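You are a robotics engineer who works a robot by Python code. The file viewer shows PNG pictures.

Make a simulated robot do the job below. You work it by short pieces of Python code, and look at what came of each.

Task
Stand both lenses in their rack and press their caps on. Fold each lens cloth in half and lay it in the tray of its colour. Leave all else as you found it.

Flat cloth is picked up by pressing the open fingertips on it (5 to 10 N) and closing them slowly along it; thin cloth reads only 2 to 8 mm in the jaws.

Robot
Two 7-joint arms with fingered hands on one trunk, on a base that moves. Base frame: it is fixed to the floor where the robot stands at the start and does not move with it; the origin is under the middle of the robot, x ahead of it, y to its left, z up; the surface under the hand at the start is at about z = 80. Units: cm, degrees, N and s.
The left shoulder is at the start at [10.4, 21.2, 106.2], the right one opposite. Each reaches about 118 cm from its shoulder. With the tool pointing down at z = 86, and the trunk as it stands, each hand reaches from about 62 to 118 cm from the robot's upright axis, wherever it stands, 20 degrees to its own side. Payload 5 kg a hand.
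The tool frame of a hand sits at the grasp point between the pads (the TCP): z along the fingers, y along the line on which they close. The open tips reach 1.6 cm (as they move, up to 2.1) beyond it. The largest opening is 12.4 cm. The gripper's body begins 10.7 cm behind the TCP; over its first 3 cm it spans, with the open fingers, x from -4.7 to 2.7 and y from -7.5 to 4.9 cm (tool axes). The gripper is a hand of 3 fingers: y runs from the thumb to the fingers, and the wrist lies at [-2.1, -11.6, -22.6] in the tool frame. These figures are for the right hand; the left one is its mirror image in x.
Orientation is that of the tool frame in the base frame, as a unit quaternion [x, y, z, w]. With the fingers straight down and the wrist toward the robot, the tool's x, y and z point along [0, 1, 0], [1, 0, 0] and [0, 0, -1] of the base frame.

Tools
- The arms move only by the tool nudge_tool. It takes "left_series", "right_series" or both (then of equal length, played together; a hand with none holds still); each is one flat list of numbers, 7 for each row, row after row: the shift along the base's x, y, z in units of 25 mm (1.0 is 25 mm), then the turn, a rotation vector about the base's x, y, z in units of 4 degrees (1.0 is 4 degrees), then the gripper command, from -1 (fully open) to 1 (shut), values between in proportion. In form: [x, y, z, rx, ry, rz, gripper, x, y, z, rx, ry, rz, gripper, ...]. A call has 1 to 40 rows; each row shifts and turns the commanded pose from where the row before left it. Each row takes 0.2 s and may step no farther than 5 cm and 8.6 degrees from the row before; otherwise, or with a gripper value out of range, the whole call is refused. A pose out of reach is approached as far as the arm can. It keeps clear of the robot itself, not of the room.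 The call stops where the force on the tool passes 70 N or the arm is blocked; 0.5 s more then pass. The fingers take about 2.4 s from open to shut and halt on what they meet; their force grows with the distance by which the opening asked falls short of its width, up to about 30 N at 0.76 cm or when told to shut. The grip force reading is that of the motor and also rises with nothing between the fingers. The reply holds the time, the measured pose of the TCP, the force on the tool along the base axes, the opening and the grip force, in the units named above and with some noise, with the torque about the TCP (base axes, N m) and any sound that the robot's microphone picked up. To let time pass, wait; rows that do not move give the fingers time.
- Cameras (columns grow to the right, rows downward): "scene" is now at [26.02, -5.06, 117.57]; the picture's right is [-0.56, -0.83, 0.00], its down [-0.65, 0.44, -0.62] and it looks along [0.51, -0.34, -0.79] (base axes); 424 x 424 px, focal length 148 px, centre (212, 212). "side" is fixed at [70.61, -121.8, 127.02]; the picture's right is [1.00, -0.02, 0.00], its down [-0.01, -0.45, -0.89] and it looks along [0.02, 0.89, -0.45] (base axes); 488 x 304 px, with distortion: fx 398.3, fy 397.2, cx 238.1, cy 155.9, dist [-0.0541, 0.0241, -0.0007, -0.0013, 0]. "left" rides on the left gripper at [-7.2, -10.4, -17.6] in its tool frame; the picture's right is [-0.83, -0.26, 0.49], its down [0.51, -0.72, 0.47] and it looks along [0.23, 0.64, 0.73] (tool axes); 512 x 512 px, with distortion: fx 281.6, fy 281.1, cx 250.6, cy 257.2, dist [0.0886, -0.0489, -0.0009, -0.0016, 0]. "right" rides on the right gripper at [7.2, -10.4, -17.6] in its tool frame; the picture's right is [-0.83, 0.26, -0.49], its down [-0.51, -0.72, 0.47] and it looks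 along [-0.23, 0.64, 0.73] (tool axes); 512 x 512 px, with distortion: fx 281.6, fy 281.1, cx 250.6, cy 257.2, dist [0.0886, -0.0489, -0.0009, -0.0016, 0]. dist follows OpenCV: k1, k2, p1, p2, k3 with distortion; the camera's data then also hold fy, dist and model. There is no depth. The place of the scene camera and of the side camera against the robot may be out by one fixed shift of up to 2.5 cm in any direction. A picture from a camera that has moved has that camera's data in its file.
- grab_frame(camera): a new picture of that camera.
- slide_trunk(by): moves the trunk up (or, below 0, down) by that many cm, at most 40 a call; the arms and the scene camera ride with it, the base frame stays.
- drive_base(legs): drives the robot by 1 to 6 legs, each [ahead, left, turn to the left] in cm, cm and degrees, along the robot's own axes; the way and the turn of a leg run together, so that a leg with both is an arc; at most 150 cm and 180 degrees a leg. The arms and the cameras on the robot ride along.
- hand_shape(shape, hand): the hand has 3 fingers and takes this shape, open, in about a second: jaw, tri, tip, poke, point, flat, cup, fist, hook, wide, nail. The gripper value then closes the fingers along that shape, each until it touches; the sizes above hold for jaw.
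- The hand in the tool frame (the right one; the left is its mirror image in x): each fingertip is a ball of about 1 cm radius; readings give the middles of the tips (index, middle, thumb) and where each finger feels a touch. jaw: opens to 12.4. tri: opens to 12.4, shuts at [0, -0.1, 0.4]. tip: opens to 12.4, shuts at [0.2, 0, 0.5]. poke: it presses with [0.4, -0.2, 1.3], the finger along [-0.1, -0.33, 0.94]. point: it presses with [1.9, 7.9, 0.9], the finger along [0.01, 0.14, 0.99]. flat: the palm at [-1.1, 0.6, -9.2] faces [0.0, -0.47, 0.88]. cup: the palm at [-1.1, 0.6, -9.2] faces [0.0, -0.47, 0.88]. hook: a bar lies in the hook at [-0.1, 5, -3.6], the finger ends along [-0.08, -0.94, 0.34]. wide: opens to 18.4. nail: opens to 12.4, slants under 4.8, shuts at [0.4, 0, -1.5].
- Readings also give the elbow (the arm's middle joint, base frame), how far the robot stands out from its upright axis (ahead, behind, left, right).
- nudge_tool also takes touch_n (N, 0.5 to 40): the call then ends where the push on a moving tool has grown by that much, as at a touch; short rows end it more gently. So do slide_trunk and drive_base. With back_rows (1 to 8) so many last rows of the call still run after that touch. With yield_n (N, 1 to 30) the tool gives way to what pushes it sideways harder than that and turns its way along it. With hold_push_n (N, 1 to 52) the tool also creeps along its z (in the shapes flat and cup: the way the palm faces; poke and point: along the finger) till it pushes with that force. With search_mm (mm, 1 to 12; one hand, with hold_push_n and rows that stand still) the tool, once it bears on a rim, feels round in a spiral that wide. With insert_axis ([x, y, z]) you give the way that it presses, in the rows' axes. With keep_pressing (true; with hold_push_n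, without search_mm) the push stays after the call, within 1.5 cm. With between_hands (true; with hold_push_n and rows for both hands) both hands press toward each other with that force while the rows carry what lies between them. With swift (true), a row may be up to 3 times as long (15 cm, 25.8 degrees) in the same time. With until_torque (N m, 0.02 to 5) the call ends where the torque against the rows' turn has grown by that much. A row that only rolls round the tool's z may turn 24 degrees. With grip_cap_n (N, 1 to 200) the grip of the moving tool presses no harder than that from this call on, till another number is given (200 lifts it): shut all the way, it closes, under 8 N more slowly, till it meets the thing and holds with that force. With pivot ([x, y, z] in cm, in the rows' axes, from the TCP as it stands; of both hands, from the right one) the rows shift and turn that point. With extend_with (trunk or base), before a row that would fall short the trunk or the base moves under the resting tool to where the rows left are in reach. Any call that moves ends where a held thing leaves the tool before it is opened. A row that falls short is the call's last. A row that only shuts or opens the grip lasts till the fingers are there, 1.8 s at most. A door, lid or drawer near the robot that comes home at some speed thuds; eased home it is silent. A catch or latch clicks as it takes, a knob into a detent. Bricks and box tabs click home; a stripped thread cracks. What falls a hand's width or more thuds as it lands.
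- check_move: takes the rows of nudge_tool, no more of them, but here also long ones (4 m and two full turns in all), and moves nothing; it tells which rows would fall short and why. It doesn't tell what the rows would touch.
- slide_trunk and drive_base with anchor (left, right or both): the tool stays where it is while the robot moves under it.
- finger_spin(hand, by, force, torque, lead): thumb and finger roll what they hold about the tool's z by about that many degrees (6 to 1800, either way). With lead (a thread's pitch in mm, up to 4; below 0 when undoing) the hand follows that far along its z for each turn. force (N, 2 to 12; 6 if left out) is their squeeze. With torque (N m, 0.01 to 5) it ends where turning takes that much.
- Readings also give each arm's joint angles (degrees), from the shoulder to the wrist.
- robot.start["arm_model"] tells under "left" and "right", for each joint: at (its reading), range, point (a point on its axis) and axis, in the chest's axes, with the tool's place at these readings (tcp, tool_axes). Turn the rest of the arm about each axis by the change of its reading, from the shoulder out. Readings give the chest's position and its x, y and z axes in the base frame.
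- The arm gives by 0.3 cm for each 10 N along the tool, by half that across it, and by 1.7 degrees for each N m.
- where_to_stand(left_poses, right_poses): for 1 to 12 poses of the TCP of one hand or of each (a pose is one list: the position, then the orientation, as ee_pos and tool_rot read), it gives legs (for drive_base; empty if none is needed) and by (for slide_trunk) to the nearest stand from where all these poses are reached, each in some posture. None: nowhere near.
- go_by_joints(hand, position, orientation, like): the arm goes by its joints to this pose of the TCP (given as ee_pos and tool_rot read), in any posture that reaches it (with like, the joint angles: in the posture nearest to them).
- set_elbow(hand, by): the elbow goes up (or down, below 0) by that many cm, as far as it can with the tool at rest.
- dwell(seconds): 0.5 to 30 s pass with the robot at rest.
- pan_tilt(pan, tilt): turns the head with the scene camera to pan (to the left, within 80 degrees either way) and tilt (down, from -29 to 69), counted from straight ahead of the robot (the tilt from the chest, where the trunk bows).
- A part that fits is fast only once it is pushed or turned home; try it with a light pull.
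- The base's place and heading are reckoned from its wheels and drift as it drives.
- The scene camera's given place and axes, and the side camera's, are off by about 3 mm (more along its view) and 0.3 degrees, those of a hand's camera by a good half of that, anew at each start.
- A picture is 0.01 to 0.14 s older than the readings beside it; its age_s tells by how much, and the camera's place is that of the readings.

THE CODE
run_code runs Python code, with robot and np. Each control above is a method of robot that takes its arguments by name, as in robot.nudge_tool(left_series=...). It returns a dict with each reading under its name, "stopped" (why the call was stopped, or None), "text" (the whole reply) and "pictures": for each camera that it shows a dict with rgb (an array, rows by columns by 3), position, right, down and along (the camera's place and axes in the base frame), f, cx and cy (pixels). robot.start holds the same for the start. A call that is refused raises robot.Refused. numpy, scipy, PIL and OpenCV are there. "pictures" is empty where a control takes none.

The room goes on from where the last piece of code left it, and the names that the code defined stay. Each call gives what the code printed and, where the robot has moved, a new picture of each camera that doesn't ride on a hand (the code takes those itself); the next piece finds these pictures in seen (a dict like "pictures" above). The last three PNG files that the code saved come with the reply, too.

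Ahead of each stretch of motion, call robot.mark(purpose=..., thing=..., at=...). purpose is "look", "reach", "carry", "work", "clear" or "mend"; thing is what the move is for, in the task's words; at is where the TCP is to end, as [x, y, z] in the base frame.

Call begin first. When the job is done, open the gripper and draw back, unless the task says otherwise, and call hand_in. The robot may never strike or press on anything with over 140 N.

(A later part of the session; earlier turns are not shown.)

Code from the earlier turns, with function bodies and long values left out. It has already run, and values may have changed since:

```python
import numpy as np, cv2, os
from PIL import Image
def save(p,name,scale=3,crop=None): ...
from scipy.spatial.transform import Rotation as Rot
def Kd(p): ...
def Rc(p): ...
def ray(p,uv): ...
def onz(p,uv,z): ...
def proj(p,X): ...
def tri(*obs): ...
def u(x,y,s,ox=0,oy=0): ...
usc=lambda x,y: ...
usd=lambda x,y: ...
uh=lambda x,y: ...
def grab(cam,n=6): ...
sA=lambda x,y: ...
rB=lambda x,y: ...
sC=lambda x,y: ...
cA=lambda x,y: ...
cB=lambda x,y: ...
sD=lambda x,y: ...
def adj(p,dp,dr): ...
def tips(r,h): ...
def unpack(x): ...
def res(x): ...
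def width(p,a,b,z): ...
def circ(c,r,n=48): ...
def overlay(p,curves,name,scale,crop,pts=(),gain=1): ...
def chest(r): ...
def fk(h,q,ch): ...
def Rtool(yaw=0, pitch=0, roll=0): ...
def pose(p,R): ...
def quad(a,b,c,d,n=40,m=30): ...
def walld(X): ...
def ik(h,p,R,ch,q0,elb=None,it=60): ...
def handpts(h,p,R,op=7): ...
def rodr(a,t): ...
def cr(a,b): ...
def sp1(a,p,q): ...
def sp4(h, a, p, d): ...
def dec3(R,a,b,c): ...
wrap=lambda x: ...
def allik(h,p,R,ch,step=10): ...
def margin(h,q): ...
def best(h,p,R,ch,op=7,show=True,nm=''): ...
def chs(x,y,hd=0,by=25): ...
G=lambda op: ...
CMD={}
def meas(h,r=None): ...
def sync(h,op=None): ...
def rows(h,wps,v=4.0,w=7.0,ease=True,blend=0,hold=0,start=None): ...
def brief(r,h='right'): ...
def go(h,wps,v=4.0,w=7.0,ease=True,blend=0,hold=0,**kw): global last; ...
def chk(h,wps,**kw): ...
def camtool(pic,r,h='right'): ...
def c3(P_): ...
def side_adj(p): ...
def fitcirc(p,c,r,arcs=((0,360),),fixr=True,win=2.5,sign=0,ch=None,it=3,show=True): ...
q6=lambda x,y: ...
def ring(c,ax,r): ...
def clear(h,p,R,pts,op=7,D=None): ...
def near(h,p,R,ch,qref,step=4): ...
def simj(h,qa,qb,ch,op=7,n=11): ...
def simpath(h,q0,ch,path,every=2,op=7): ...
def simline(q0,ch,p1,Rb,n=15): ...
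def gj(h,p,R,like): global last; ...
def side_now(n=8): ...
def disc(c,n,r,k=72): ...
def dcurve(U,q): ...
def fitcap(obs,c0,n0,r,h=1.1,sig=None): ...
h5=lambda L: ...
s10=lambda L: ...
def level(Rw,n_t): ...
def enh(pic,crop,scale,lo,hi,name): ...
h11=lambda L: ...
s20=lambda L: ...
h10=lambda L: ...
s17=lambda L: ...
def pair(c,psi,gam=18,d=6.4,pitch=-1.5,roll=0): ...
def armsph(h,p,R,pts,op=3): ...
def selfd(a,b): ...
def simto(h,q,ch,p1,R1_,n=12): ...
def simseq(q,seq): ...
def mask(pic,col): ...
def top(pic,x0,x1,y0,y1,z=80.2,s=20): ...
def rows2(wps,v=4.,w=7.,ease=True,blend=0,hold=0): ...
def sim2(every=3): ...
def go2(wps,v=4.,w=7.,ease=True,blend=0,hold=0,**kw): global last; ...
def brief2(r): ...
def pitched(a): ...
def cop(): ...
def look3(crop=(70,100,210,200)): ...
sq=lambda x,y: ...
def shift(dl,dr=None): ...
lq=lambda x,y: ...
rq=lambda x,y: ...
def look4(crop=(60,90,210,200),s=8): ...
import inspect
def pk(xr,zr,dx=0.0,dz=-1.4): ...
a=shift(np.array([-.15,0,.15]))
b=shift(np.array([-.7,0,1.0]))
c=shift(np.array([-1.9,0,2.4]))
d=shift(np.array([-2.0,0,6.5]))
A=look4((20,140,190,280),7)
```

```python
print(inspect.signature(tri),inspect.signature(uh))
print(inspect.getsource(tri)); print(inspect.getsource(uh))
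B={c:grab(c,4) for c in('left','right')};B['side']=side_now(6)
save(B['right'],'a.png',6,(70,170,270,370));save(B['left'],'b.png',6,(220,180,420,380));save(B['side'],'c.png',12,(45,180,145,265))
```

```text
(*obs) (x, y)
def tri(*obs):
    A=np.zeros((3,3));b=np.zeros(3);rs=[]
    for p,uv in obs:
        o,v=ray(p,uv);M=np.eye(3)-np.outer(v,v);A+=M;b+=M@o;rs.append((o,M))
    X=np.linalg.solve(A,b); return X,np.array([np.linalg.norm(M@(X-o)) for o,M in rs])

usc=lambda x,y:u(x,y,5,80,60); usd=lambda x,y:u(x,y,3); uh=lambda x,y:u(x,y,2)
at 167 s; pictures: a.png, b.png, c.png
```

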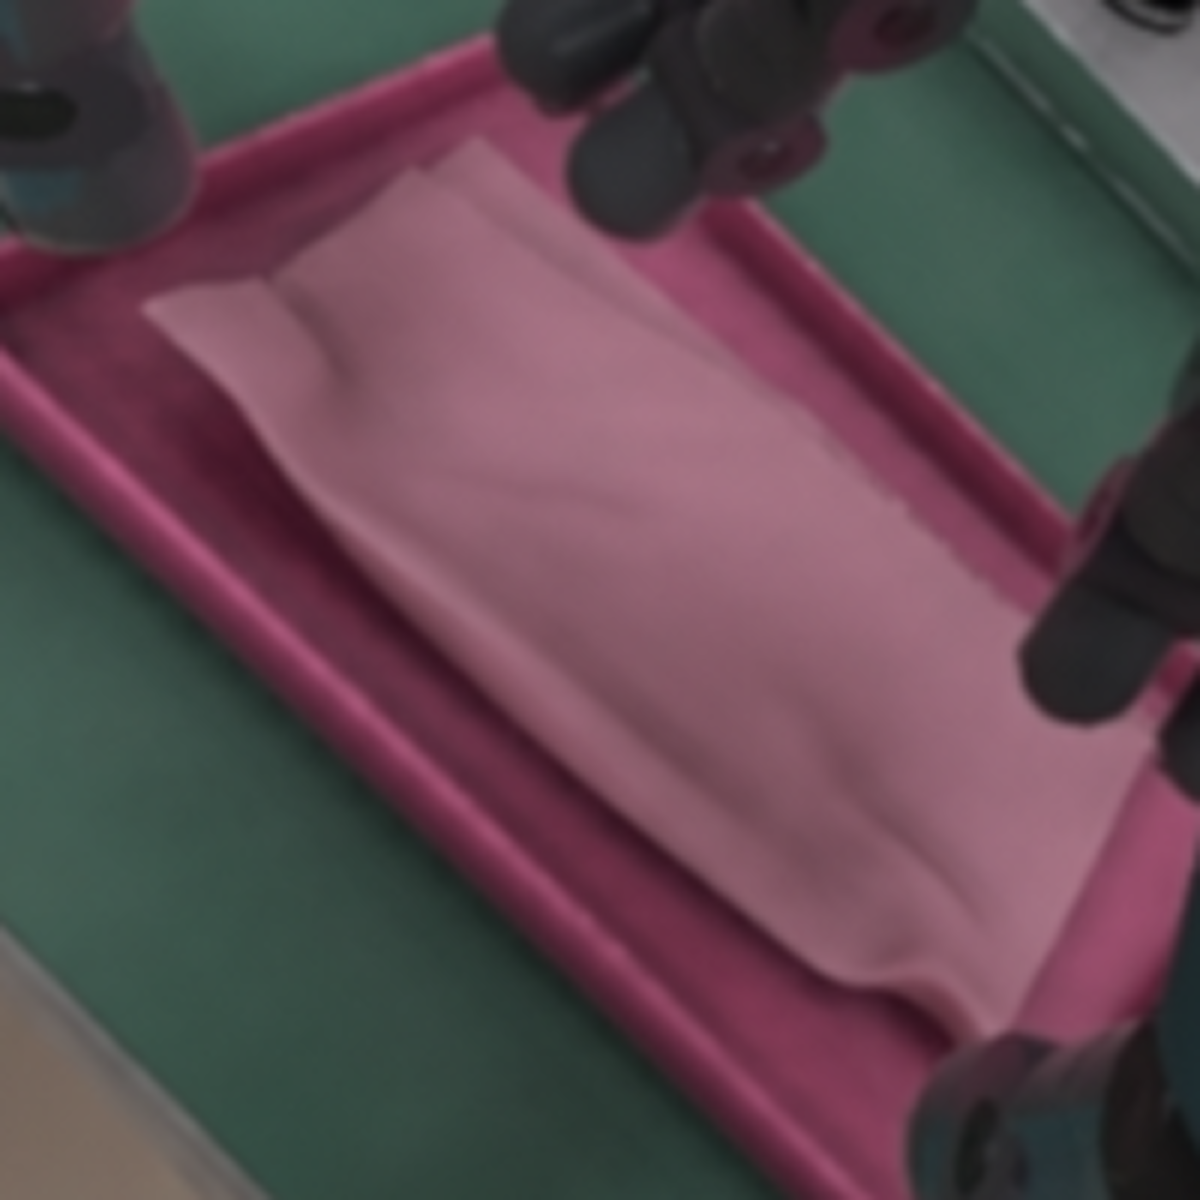

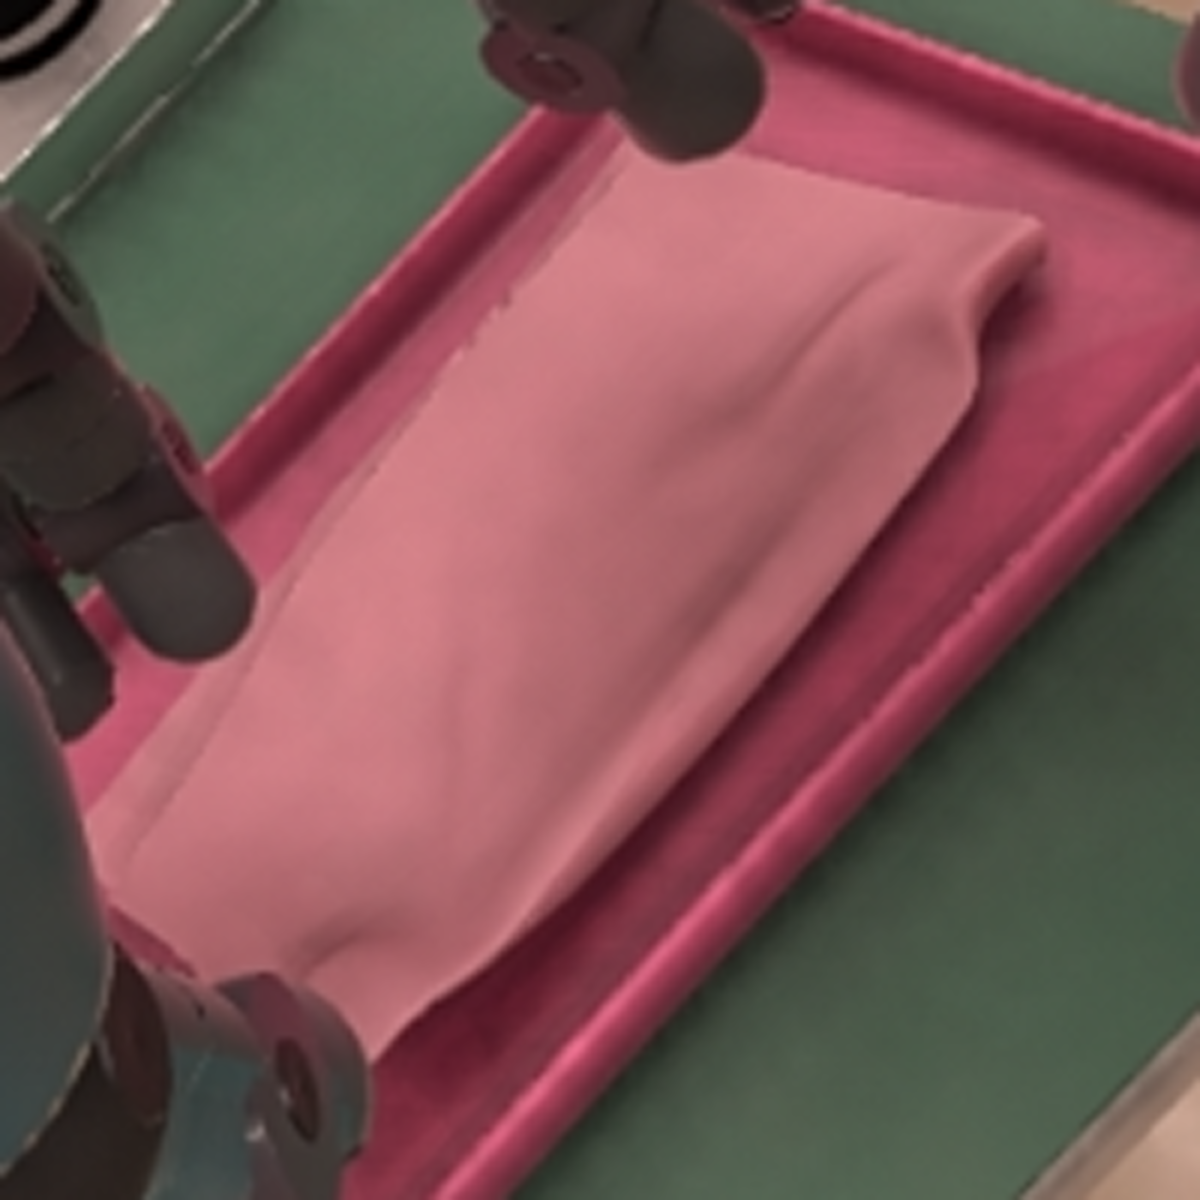

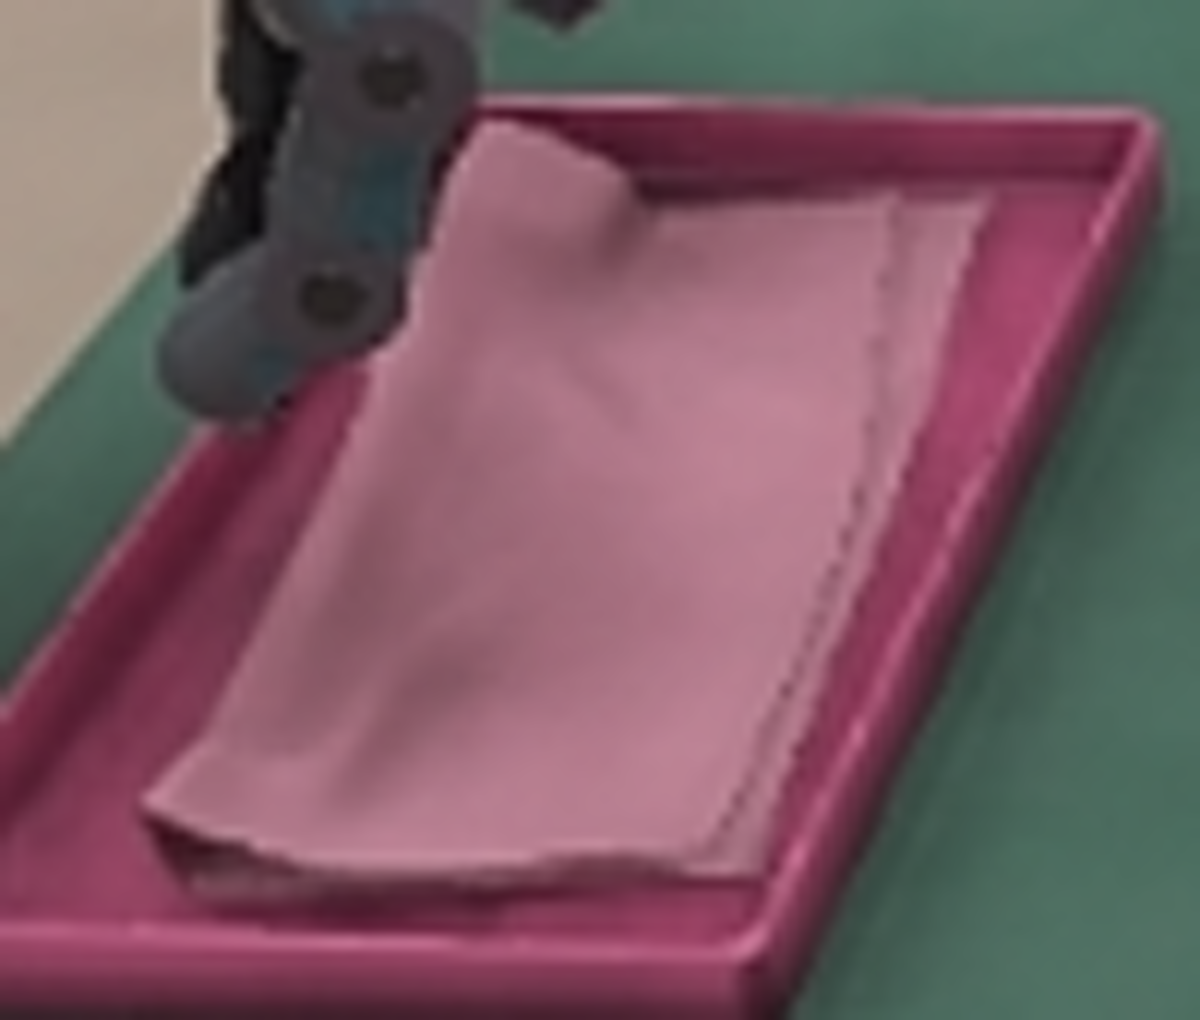

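```python
ur=lambda x,y:u(x,y,6,70,170); ul=lambda x,y:u(x,y,6,220,180); us=lambda x,y:u(x,y,12,45,180)
print('crest L',tri((B['right'],ur(143,305)),(B['side'],us(490,122))))
print('shoulder L',tri((B['right'],ur(262,278)),(B['side'],us(622,170))))
print('top corner L',tri((B['right'],ur(415,167)),(B['side'],us(897,192))))
print('bot corner L',tri((B['right'],ur(478,137)),(B['side'],us(992,198))))
print('crest R',tri((B['left'],ul(1035,217)),(B['side'],us(143,800))))
print('crest R kink',tri((B['left'],ul(975,385)),(B['right'],ur(850,980))))
for nm,p in [('top R',(695,858)),('bot R',(762,875)),('bot fold R',(200,895))]: print(nm,onz(B['side'],us(*p),80.5))
# crest middle by two lines
for z in (81.5,82,82.5,83):
    print(z,onz(B['left'],ul(740,715),z),onz(B['right'],ur(560,755),z),onz(B['side'],us(300,550),z))
```

```text
crest L (array([ 41.12, -51.34,  82.64]), array([0.01, 0.01]))
shoulder L (array([ 43.31, -51.49,  81.75]), array([0.01, 0.01]))
top corner L (array([ 47.76, -50.69,  80.77]), array([0.01, 0.01]))
bot corner L (array([ 49.41, -50.71,  80.64]), array([0.01, 0.01]))
crest R (array([ 41.65, -68.75,  82.12]), array([0.06, 0.06]))
crest R kink (array([ 41.05, -66.27,  81.22]), array([0.03, 0.03]))
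top R [ 49.07 -68.06  80.5 ]
bot R [ 50.13 -68.43  80.5 ]
bot fold R [ 42.21 -68.83  80.5 ]
81.5 [ 40.44 -59.82  81.5 ] [ 40.56 -60.38  81.5 ] [ 41.42 -62.03  81.5 ]
82 [ 40.22 -59.74  82.  ] [ 40.32 -60.43  82.  ] [ 41.76 -62.7   82.  ]
82.5 [ 40.01 -59.66  82.5 ] [ 40.08 -60.47  82.5 ] [ 42.1  -63.37  82.5 ]
83 [ 39.79 -59.58  83.  ] [ 39.84 -60.51  83.  ] [ 42.43 -64.04  83.  ]
at 167 s; pictures: none, as the robot has not moved
```

```python
robot.mark(purpose='work',thing='pink lens cloth (press the fold flat)',at=[42.7,-60.2,82.2])
PL=np.array([42.9,-53.0,0]);PR=np.array([42.7,-67.3,0]);ez=np.array([0,0,1.])
pz=lambda z,dx=0:{'left':(PL+z*ez+[dx,0,0],None),'right':(PR+z*ez+[dx,0,0],None)}
r=go2([(pz(86,.4),0.6),(pz(84.0,.4),0.2)],v=[1.0,1.0],blend=.5)
r=go2([(pz(82.4),0.2),(pz(81.8),0.2)],v=[.5,.2],ease=False,touch_n=3)
A=look4((20,140,190,280),7)
```

```text
t 169.5 stopped None
  left [ 43.26 -53.07  83.95] err [-0.04 -0.07 -0.05] F [0.2, 0.1, -0.7] w 0.38 grip 0.0 q [ 76  18 -88 111  23 -82  73]
     tips [[-0.86, 0.69, 0.45], [1.54, 0.84, 0.28], [0.03, -0.78, 0.16]] touch None
  right [ 43.22 -67.39  84.07] err [ 0.12 -0.09  0.07] F [-0.5, 0.3, -0.3] w 0.28 grip 0.1 q [ 56  74 -64 121  42 -44  39]
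     tips [[0.84, 0.99, 0.48], [-1.58, 1.13, 0.52], [-0.01, -1.16, 0.29]] touch None
t 171.4 stopped stopped in row 7 (left hand): the force on the tool changed by as much as was asked; the commanded pose now lies on the row's line, as far along as the tool got
  left [ 42.98 -52.99  82.15] err [0.08 0.01 0.35] F [-0.1, -0.2, 1.1] w 0.32 grip 0.0 q [ 76  18 -89 110  21 -81  74]
     tips [[-0.89, 1.17, 0.54], [1.63, 1.05, 0.48], [-0.03, -1.17, 0.26]] touch None
  right [ 42.52 -67.28  82.13] err [-0.18  0.02  0.33] F [0.1, 0.5, -0.2] w 0.26 grip 0.1 q [ 54  74 -64 120  40 -42  40]
     tips [[0.84, 0.99, 0.48], [-1.58, 1.13, 0.52], [-0.01, -1.16, 0.29]] touch None
   > stopped in row 7 (left hand): the force on the tool changed by as much as was asked; the commanded pose now lies on the row's line, as far along as the tool got
at 171 s; pictures: scene, side, a.png, c.png
```

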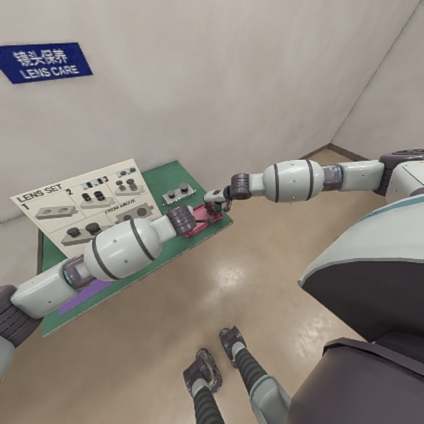

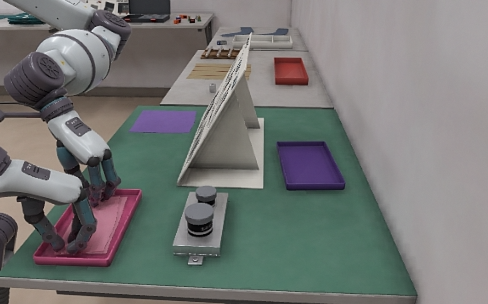

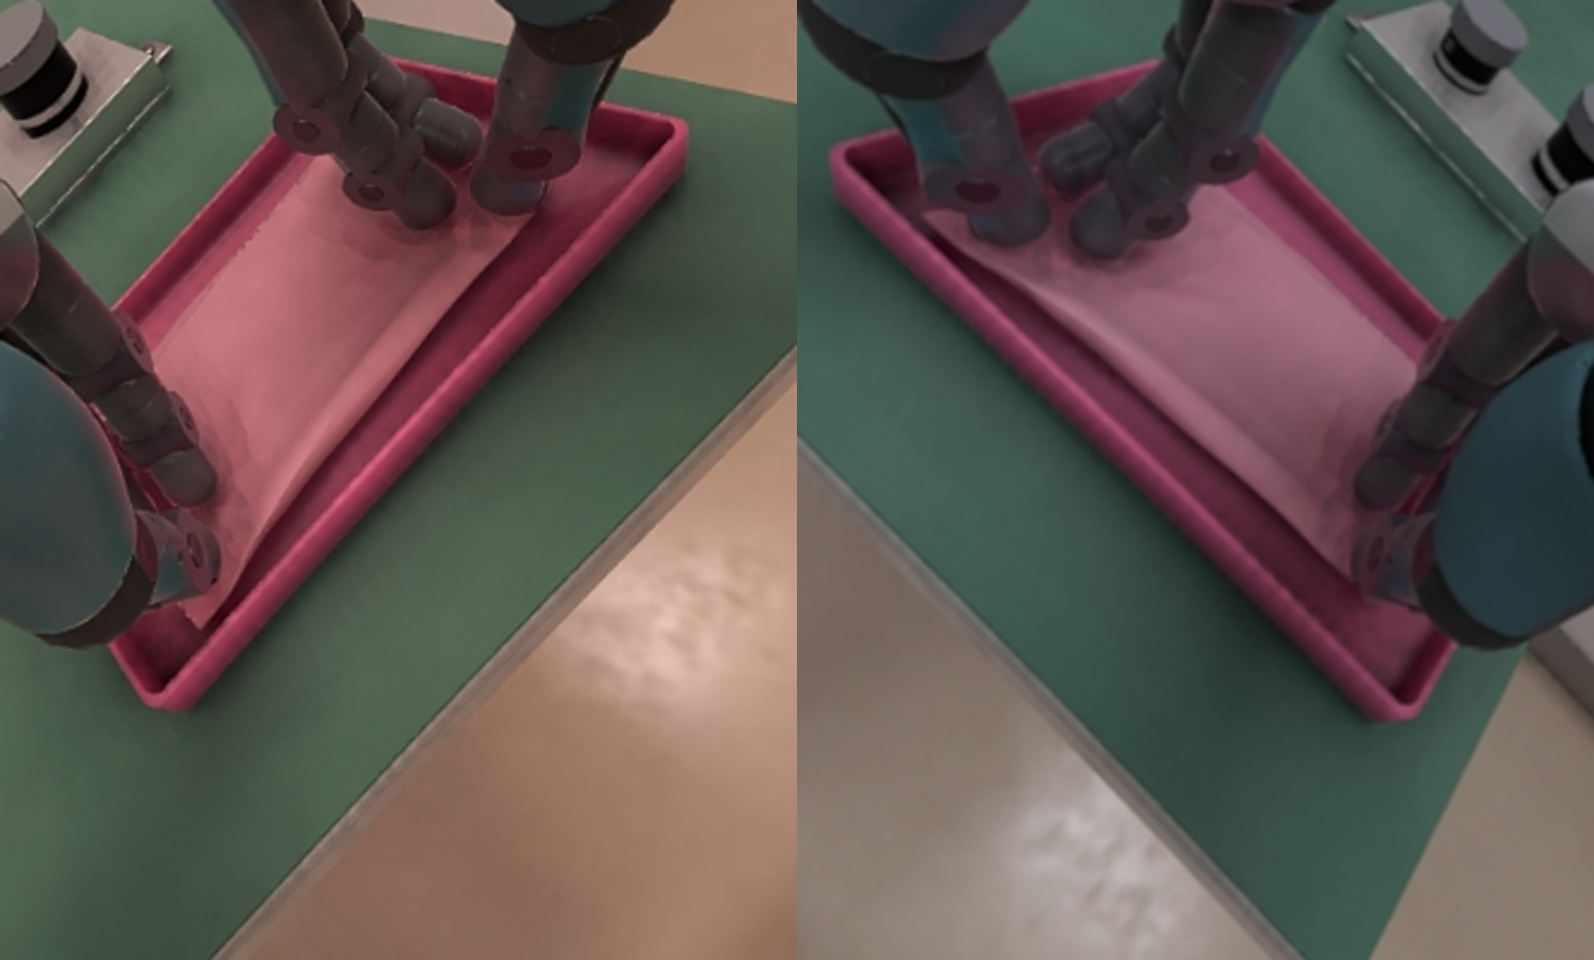

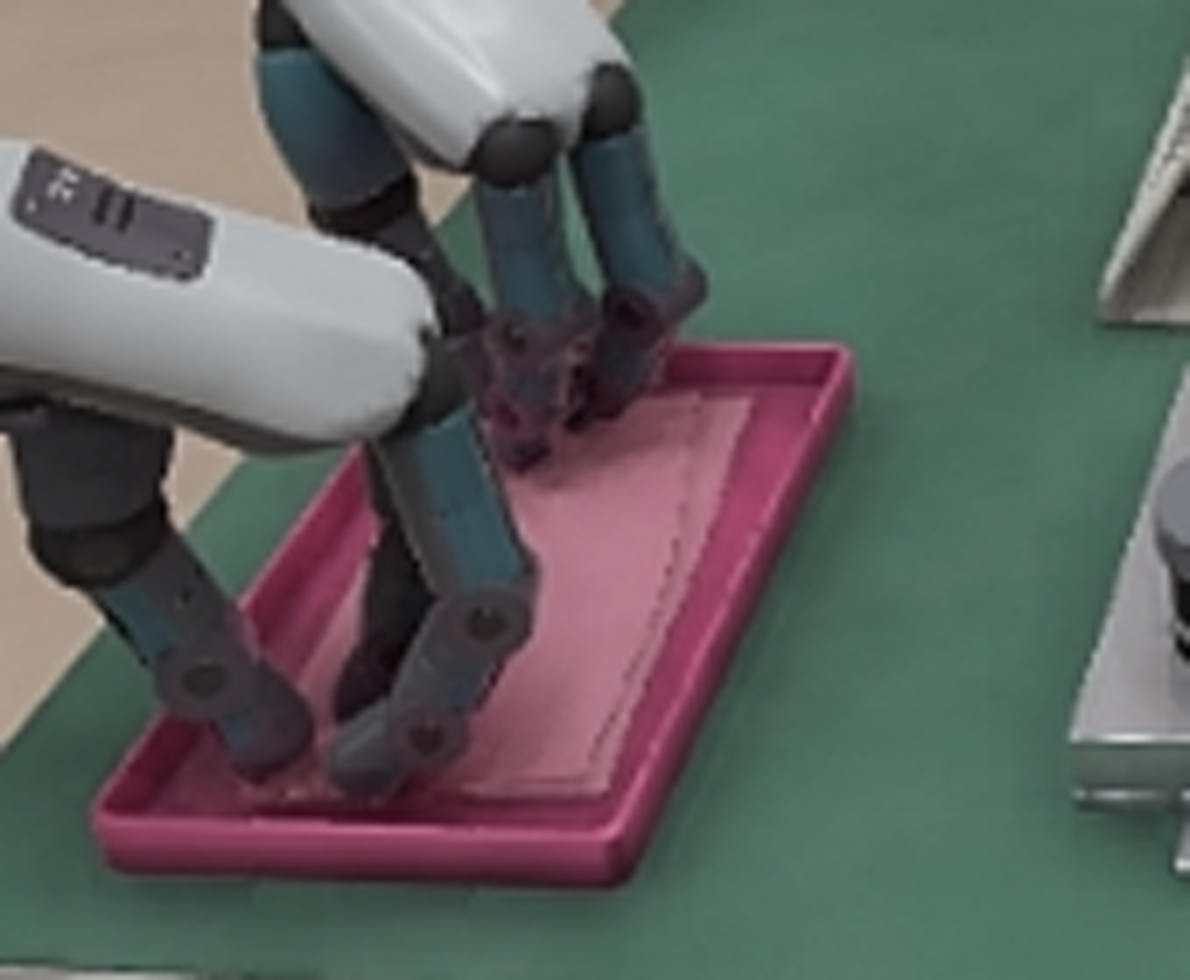

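```python
def pairt(c,psi,th,gam=21,d=6.7):
    e=np.array([-np.sin(np.radians(psi)),np.cos(np.radians(psi)),0]);c=np.array(c,float);T=Rot.from_rotvec(e*np.radians(th)).as_matrix()
    return {'left':(c+d*e,T@Rtool(psi-gam,.3)),'right':(c-d*e,T@Rtool(psi+gam,.3))}
import time;t0=time.time()
for st in [(15,-33,-4,31),(15,-33,-4,25),(10,-33,-4,31)]:
    ch=chs(*st);print('stand',st)
    for th in (10,25,40):
        for c in [(82,-36.6,90),(93,-37.1,83)]:
            P=pairt(c,-3,th)
            for h in P: best(h,*P[h],ch,2,nm=f'{th} {c} {h[0]}')
print(time.time()-t0)
```

```text
stand (15, -33, -4, 31)
   10 (82, -36.6, 90) l 29 [  73.   42.  -77.  104. -132.   64. -134.] elb [ 55.  15. 118.] clear -0.3 2.0 13.4
   10 (82, -36.6, 90) r 27 [ 113.   31. -130.  103. -123.   36. -108.] elb [ 58. -80. 141.] clear 0.2 2.3 13.0
   10 (93, -37.1, 83) l 28 [ 104.   26. -128.   80. -109.   29. -127.] elb [ 66.   3. 134.] clear 6.4 1.9 2.4
   10 (93, -37.1, 83) r 29 [ 103.   24. -127.   79. -107.   30. -129.] elb [ 61. -74. 133.] clear 7.1 5.0 2.0
   25 (82, -36.6, 90) l 29 [ 108.   33. -122.   94.  -93.   43. -135.] elb [ 63.   9. 137.] clear 2.8 5.5 11.2
   25 (82, -36.6, 90) r 29 [ 114.   27. -131.   93.  -86.   37. -136.] elb [ 59. -77. 141.] clear 2.9 6.0 10.8
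   25 (93, -37.1, 83) l 29 [ 105.   19. -133.   67.  114.  -36.   20.] elb [ 67.  -2. 135.] clear 11.6 5.5 0.2
   25 (93, -37.1, 83) r 29 [ 103.   18. -128.   65.  110.  -38.   20.] elb [ 62. -70. 133.] clear 11.8 8.1 -0.2
   40 (82, -36.6, 90) l 27 [ 110.   27. -128.   82.  -64.   50. -154.] elb [ 66.   4. 138.] clear 7.2 7.6 8.5
   40 (82, -36.6, 90) r 25 [ 111.   23. -131.   80.  -60.   48. -157.] elb [ 61. -74. 140.] clear 6.4 10.0 7.8
   40 (93, -37.1, 83) l 31 [ 101.   12. -136.   48.  139.  -53.    2.] elb [ 68.  -8. 131.] clear 16.0 6.7 -2.5
   40 (93, -37.1, 83) r 30 [  99.   11. -129.   46.  132.  -57.    3.] elb [ 64. -64. 129.] clear 13.8 8.8 -3.2
stand (15, -33, -4, 25)
   10 (82, -36.6, 90) l 31 [  91.   45.  -89.  110. -125.   63. -127.] elb [ 58.  16. 120.] clear -0.3 2.0 13.4
   10 (82, -36.6, 90) r 31 [ 121.   35. -127.  108. -119.   41. -111.] elb [ 57. -82. 137.] clear 0.2 2.3 13.0
   10 (93, -37.1, 83) l 28 [ 115.   28. -129.   87. -108.   31. -125.] elb [ 66.   5. 133.] clear 6.4 1.8 2.4
   10 (93, -37.1, 83) r 28 [ 111.   28. -124.   86. -108.   35. -128.] elb [ 61. -77. 131.] clear 7.1 5.1 2.0
   25 (82, -36.6, 90) l 28 [ 118.   35. -122.  100.  -91.   46. -133.] elb [ 64.  10. 135.] clear 2.8 5.5 11.2
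   25 (82, -36.6, 90) r 29 [ 122.   31. -128.   98.  -87.   42. -135.] elb [ 59. -79. 138.] clear 2.9 6.0 10.8
   25 (93, -37.1, 83) l 30 [ 116.   22. -135.   75.  -66.   36. -156.] elb [ 68.  -0. 134.] clear 11.6 5.5 0.2
   25 (93, -37.1, 83) r 30 [ 111.   22. -125.   73.  -74.   42. -154.] elb [ 63. -73. 131.] clear 11.8 8.3 -0.2
   40 (82, -36.6, 90) l 22 [ 120.   29. -129.   88.  -63.   51. -152.] elb [ 66.   5. 137.] clear 7.2 7.4 8.5
   40 (82, -36.6, 90) r 24 [ 119.   26. -128.   86.  -63.   52. -153.] elb [ 61. -76. 137.] clear 6.4 9.8 7.8
   40 (93, -37.1, 83) l 31 [ 110.   17. -129.   59.  129.  -55.   10.] elb [ 69.  -4. 129.] clear 16.0 6.1 -2.5
   40 (93, -37.1, 83) r 29 [ 108.   15. -127.   57.  127.  -57.   10.] elb [ 65. -68. 128.] clear 13.8 9.6 -3.2
stand (10, -33, -4, 31)
   10 (82, -36.6, 90) l 29 [  73.   38.  -74.   96. -129.   64. -141.] elb [ 51.  12. 117.] clear -0.3 2.0 13.4
   10 (82, -36.6, 90) r 28 [ 113.   28. -131.   95. -114.   33. -116.] elb [ 54. -77. 141.] clear 0.2 2.3 13.0
   10 (93, -37.1, 83) l 29 [ 105.   20. -134.   70.  -90.   24. -141.] elb [ 62.  -1. 135.] clear 6.4 1.5 2.4
   10 (93, -37.1, 83) r 29 [ 102.   19. -127.   68.  -93.   28. -143.] elb [ 57. -71. 133.] clear 7.1 3.9 2.0
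   25 (82, -36.6, 90) l 28 [ 105.   31. -118.   85.  -88.   46. -143.] elb [ 59.   7. 136.] clear 2.8 5.5 11.2
   25 (82, -36.6, 90) r 29 [ 113.   24. -132.   84.  -77.   37. -146.] elb [ 56. -74. 141.] clear 2.9 6.0 10.8
   25 (93, -37.1, 83) l 31 [ 101.   16. -128.   54.  119.  -41.   10.] elb [ 62.  -5. 131.] clear 11.6 3.6 0.2
   25 (93, -37.1, 83) r 32 [ 101.   13. -129.   52.  122.  -42.    9.] elb [ 59. -65. 131.] clear 11.8 6.2 -0.2
   40 (82, -36.6, 90) l 31 [ 111.   21. -134.   71.  128.  -50.   15.] elb [ 62.  -1. 139.] clear 7.2 7.4 8.5
   40 (82, -36.6, 90) r 31 [ 110.   18. -132.   70.  128.  -51.   15.] elb [ 58. -70. 138.] clear 6.4 9.1 7.8
   40 (93, -37.1, 83) l 44 [  93.    5. -129.   23.  138.  -66.   -7.] elb [ 61. -14. 125.] clear 16.0 2.5 -2.5
   40 (93, -37.1, 83) r none
1.6925175189971924
at 171 s; pictures: none, as the robot has not moved
```

```python
print(CMD)
cP=np.array([50.8-0.12-0.5,-6.75-0.1,0])
def PP(c,z,psi=-2.7,gam=21,d=6.7): return pair([c[0],c[1],z],psi,gam,d,.4)
wp=[(shift(np.array([0,0,2.5])),0.3),(shift(np.array([.5,2,7])),1),(PP(cP+[-1,-8,0],91),5),(PP(cP,87),5)]
s,c=rows2(wp+[(PP(cP,81.7),5),(PP(cP,92),0),(PP(cP+[4,0,0],92),0),(PP(cP+[-7,0,0],83),0)],v=[1.2,2.5,4,3,2,2,2,2],blend=1);print(len(s['left_series'])//7);sim2(3)
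```

```text
{'right': [array([ 42.52, -67.28,  82.13]), array([[-0.26,  0.97, -0.  ],
       [ 0.97,  0.26,  0.  ],
       [ 0.  , -0.  , -1.  ]]), 0.2], 'left': [array([ 42.98, -52.99,  82.15]), array([[ 0.42,  0.91, -0.01],
       [ 0.91, -0.42,  0.  ],
       [-0.  , -0.01, -1.  ]]), 0.2]}
38
 l [ 43.  -53.   82.6] [ 76  18 -89 111  22 -81  74] e0.0 (13.5, 27.2) r [ 42.5 -67.3  82.6] [ 55  74 -64 121  40 -43  40] e0.0 (23.2, 39.0) self 4.3
 l [ 43.2 -52.   86.9] [ 78  20 -87 114  25 -84  73] e0.0 (14.7, 28.4) r [ 42.8 -66.2  86.9] [ 58  75 -63 124  44 -47  39] e0.0 (23.4, 39.9) self 4.3
 l [ 44.5 -43.5  89.5] [ 79  30 -84 122  28 -82  71] e0.0 (14.1, 30.1) r [ 44.  -57.6  89.5] [ 61  66 -62 128  40 -59  45] e0.0 (17.9, 35.9) self 4.2
 l [ 46.1 -32.2  90. ] [ 79  45 -83 127  31 -74  66] e0.0 (13.4, 31.5) r [ 45.6 -46.1  89.9] [ 64  51 -64 128  34 -72  50] e0.0 (13.0, 31.7) self 4.0
 l [ 47.7 -21.   90.4] [ 79  60 -82 129  36 -64  59] e0.0 (12.6, 31.1) r [ 47.1 -34.6  90.4] [ 67  36 -68 124  29 -81  53] e0.0 (12.2, 30.5) self 3.9
 l [49.3 -9.9 90.8] [ 80  72 -82 127  43 -52  49] e0.0 (11.8, 30.7) r [ 48.6 -23.3  90.8] [ 69  22 -71 116  26 -86  56] e0.0 (11.4, 28.6) self 3.8
 l [50.3 -1.7 87.6] [ 78  78 -84 121  47 -41  40] e0.0 (10.0, 29.6) r [ 49.7 -15.1  87.6] [ 69  12 -74 107  21 -85  57] e0.0 (9.4, 26.7) self 3.7
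 l [50.5 -0.2 82.9] [ 75  77 -85 117  44 -36  41] e0.0 (8.2, 27.6) r [ 49.9 -13.5  82.9] [ 67  11 -76 102  18 -81  58] e0.0 (7.1, 25.1) self 3.7
 l [50.5 -0.2 87. ] [ 78  79 -84 120  48 -39  39] e0.0 (11.1, 29.6) r [ 49.9 -13.5  87. ] [ 69  11 -75 105  21 -85  58] e0.0 (10.1, 26.4) self 3.7
 l [51.5 -0.2 91.8] [ 81  80 -82 121  55 -43  35] e0.0 (12.7, 31.0) r [ 50.9 -13.5  91.8] [ 72  10 -72 106  24 -88  57] e0.0 (11.7, 27.2) self 3.7
 l [52.5 -0.2 90.3] [ 81  79 -82 119  54 -42  35] e0.0 (11.3, 29.5) r [ 51.8 -13.5  90.3] [ 71  10 -73 104  24 -86  56] e0.0 (10.2, 26.2) self 3.7
 l [48.  -0.2 86.7] [ 76  81 -85 123  45 -39  41] e0.0 (13.2, 31.5) r [ 47.4 -13.5  86.7] [ 68  11 -76 108  19 -86  59] e0.0 (12.3, 27.8) self 3.7
 l [43.9 -0.2 83.4] [ 72  83 -87 125  35 -36  49] e0.0 (15.2, 33.3) r [ 43.3 -13.5  83.4] [ 64  12 -79 110  15 -87  62] e0.0 (14.4, 29.3) self 3.7
 l [43.5 -0.2 83. ] [ 71  83 -87 125  34 -36  50] e0.0 (15.5, 33.5) r [ 42.9 -13.5  83. ] [ 64  12 -79 111  15 -87  62] e0.0 (14.6, 29.4) self 3.7
at 171 s; pictures: none, as the robot has not moved
```

```python
robot.mark(purpose='clear',thing='pink lens cloth',at=[43.3,-58,89])
r=go2([(shift(np.array([0,0,2.5])),0.2),(shift(np.array([.5,2,7])),1.5)],v=[1.2,2.2],blend=.7)
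A=look4((20,140,190,280),7)
```

```text
t 173.3 stopped None
  left [ 43.41 -51.12  89.08] err [-0.07 -0.13 -0.07] F [0.0, 0.4, -0.6] w 1.49 grip 0.1 q [ 79  21 -85 116  27 -85  73]
     tips [[-0.95, 1.74, 0.45], [1.61, 1.67, 0.51], [-0.01, -1.86, 0.35]] touch None
  right [ 43.19 -65.42  89.08] err [ 0.17 -0.14 -0.05] F [-0.6, 0.3, 0.6] w 1.53 grip 0.1 q [ 59  74 -61 126  46 -50  39]
     tips [[0.75, 1.72, 0.48], [-1.54, 1.77, 0.56], [-0.01, -1.86, 0.28]] touch None
at 173 s; pictures: scene, side, a.png, c.png
```

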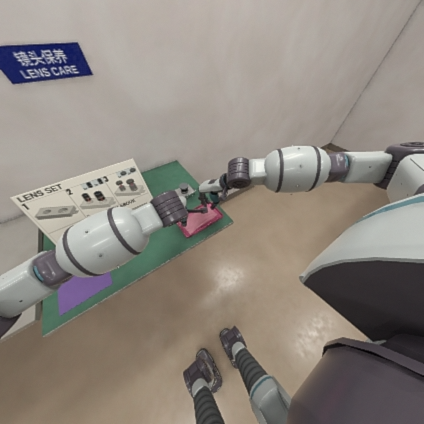

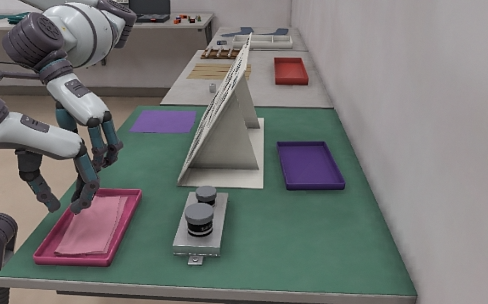

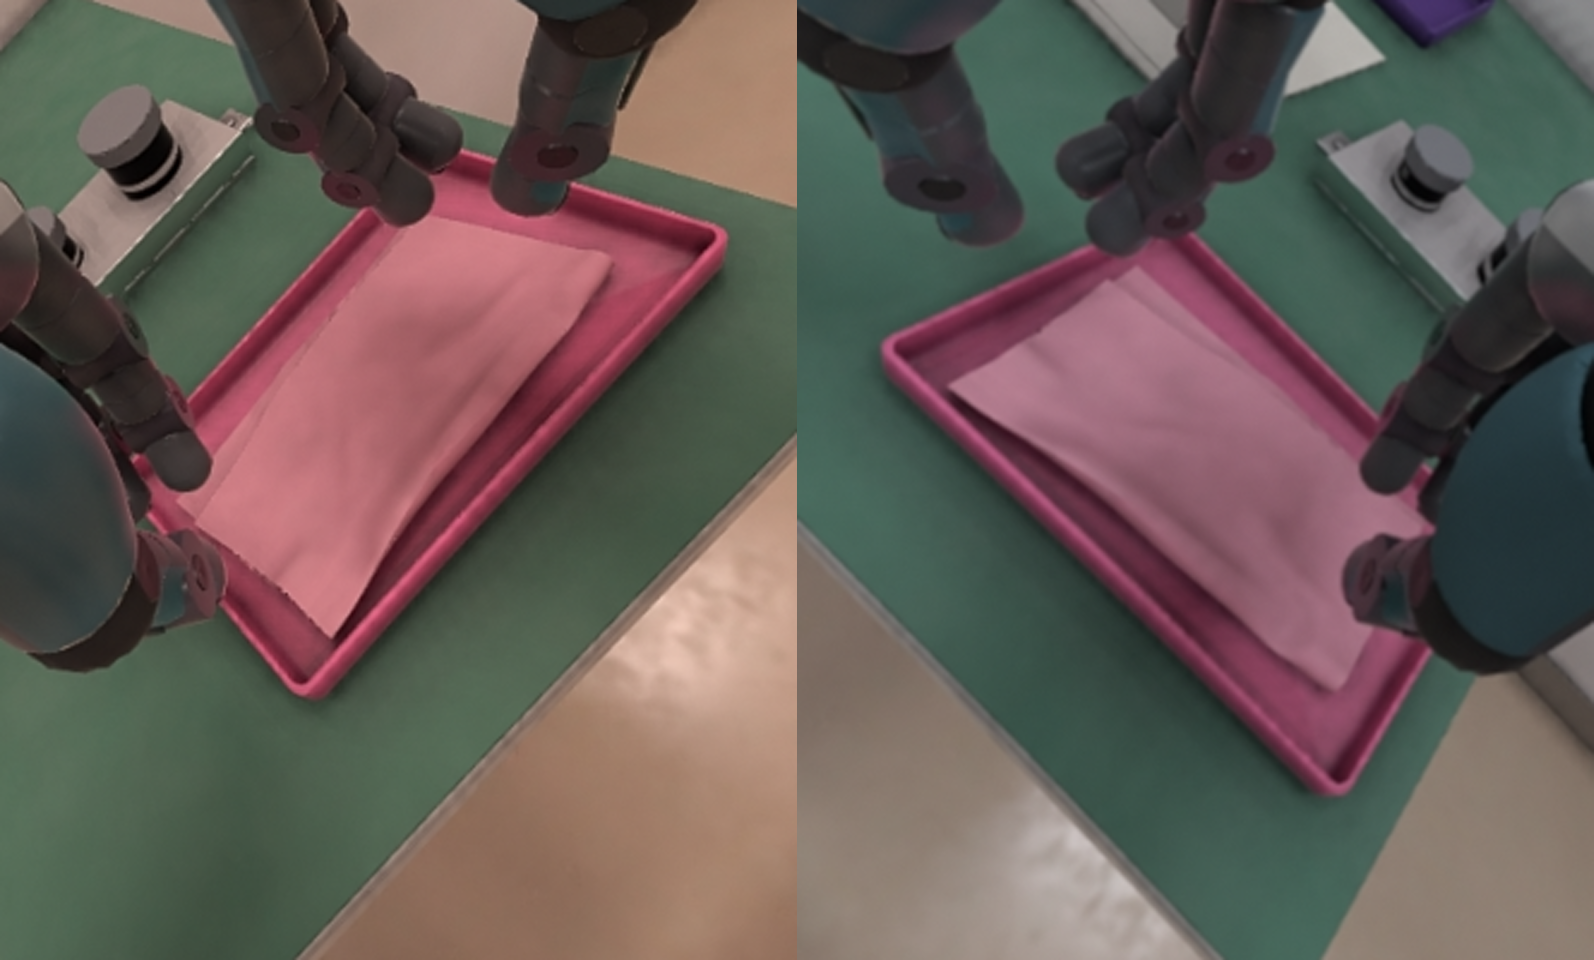

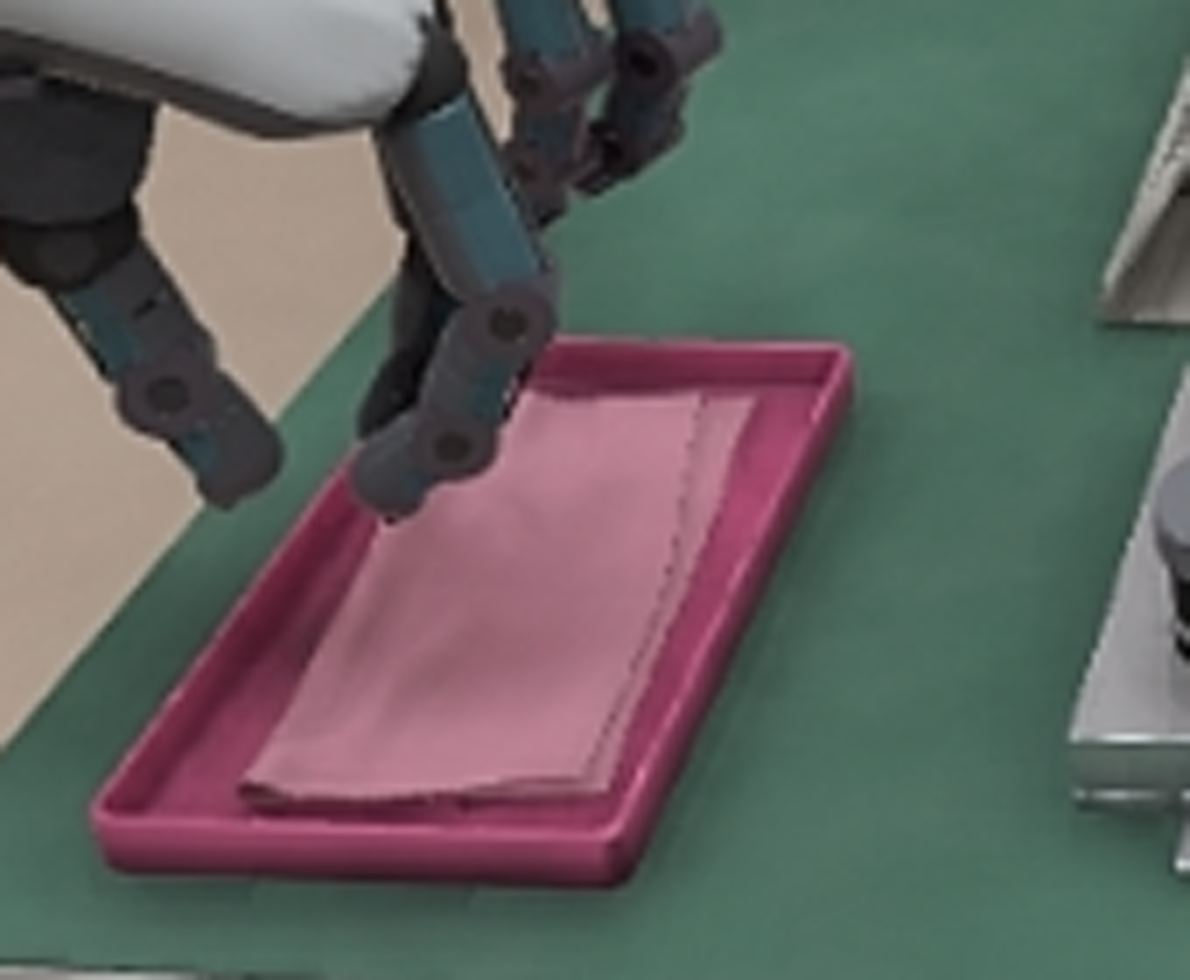

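```python
robot.mark(purpose='reach',thing='purple lens cloth',at=[50.2,-6.85,81.7])
r=go2([(PP(cP+[-1,-8,0],90.5),5),(PP(cP,86),5)],v=[4,3],blend=1)
A={c:grab(c,3) for c in('left','right')};A['side']=side_now(4)
Image.fromarray(np.hstack([top(A['left'],37,64,-21,8,80.2,28),top(A['right'],37,64,-21,8,80.2,28)])).save('a.png')
Image.fromarray(np.hstack([cv2.resize(A[c]['rgb'],None,fx=1.6,fy=1.6,interpolation=cv2.INTER_CUBIC) for c in('left','right')])).save('b.png')
```

```text
t 177.3 stopped None
  left [50.55 -0.35 86.09] err [ 0.05 -0.19  0.09] F [0.0, 0.4, -0.4] w 5.0 grip 0.0 q [ 76  79 -83 119  47 -39  39]
     tips [[-0.94, 3.47, 0.48], [1.59, 3.45, 0.53], [0.01, -3.53, 0.35]] touch None
  right [ 49.99 -13.4   86.18] err [0.13 0.14 0.18] F [0.2, -0.1, 0.2] w 4.79 grip 0.2 q [ 69  10 -75 104  21 -84  57]
     tips [[0.79, 3.4, 0.51], [-1.63, 3.45, 0.52], [0.05, -3.65, 0.39]] touch None
at 177 s; pictures: scene, side, a.png, b.png
```

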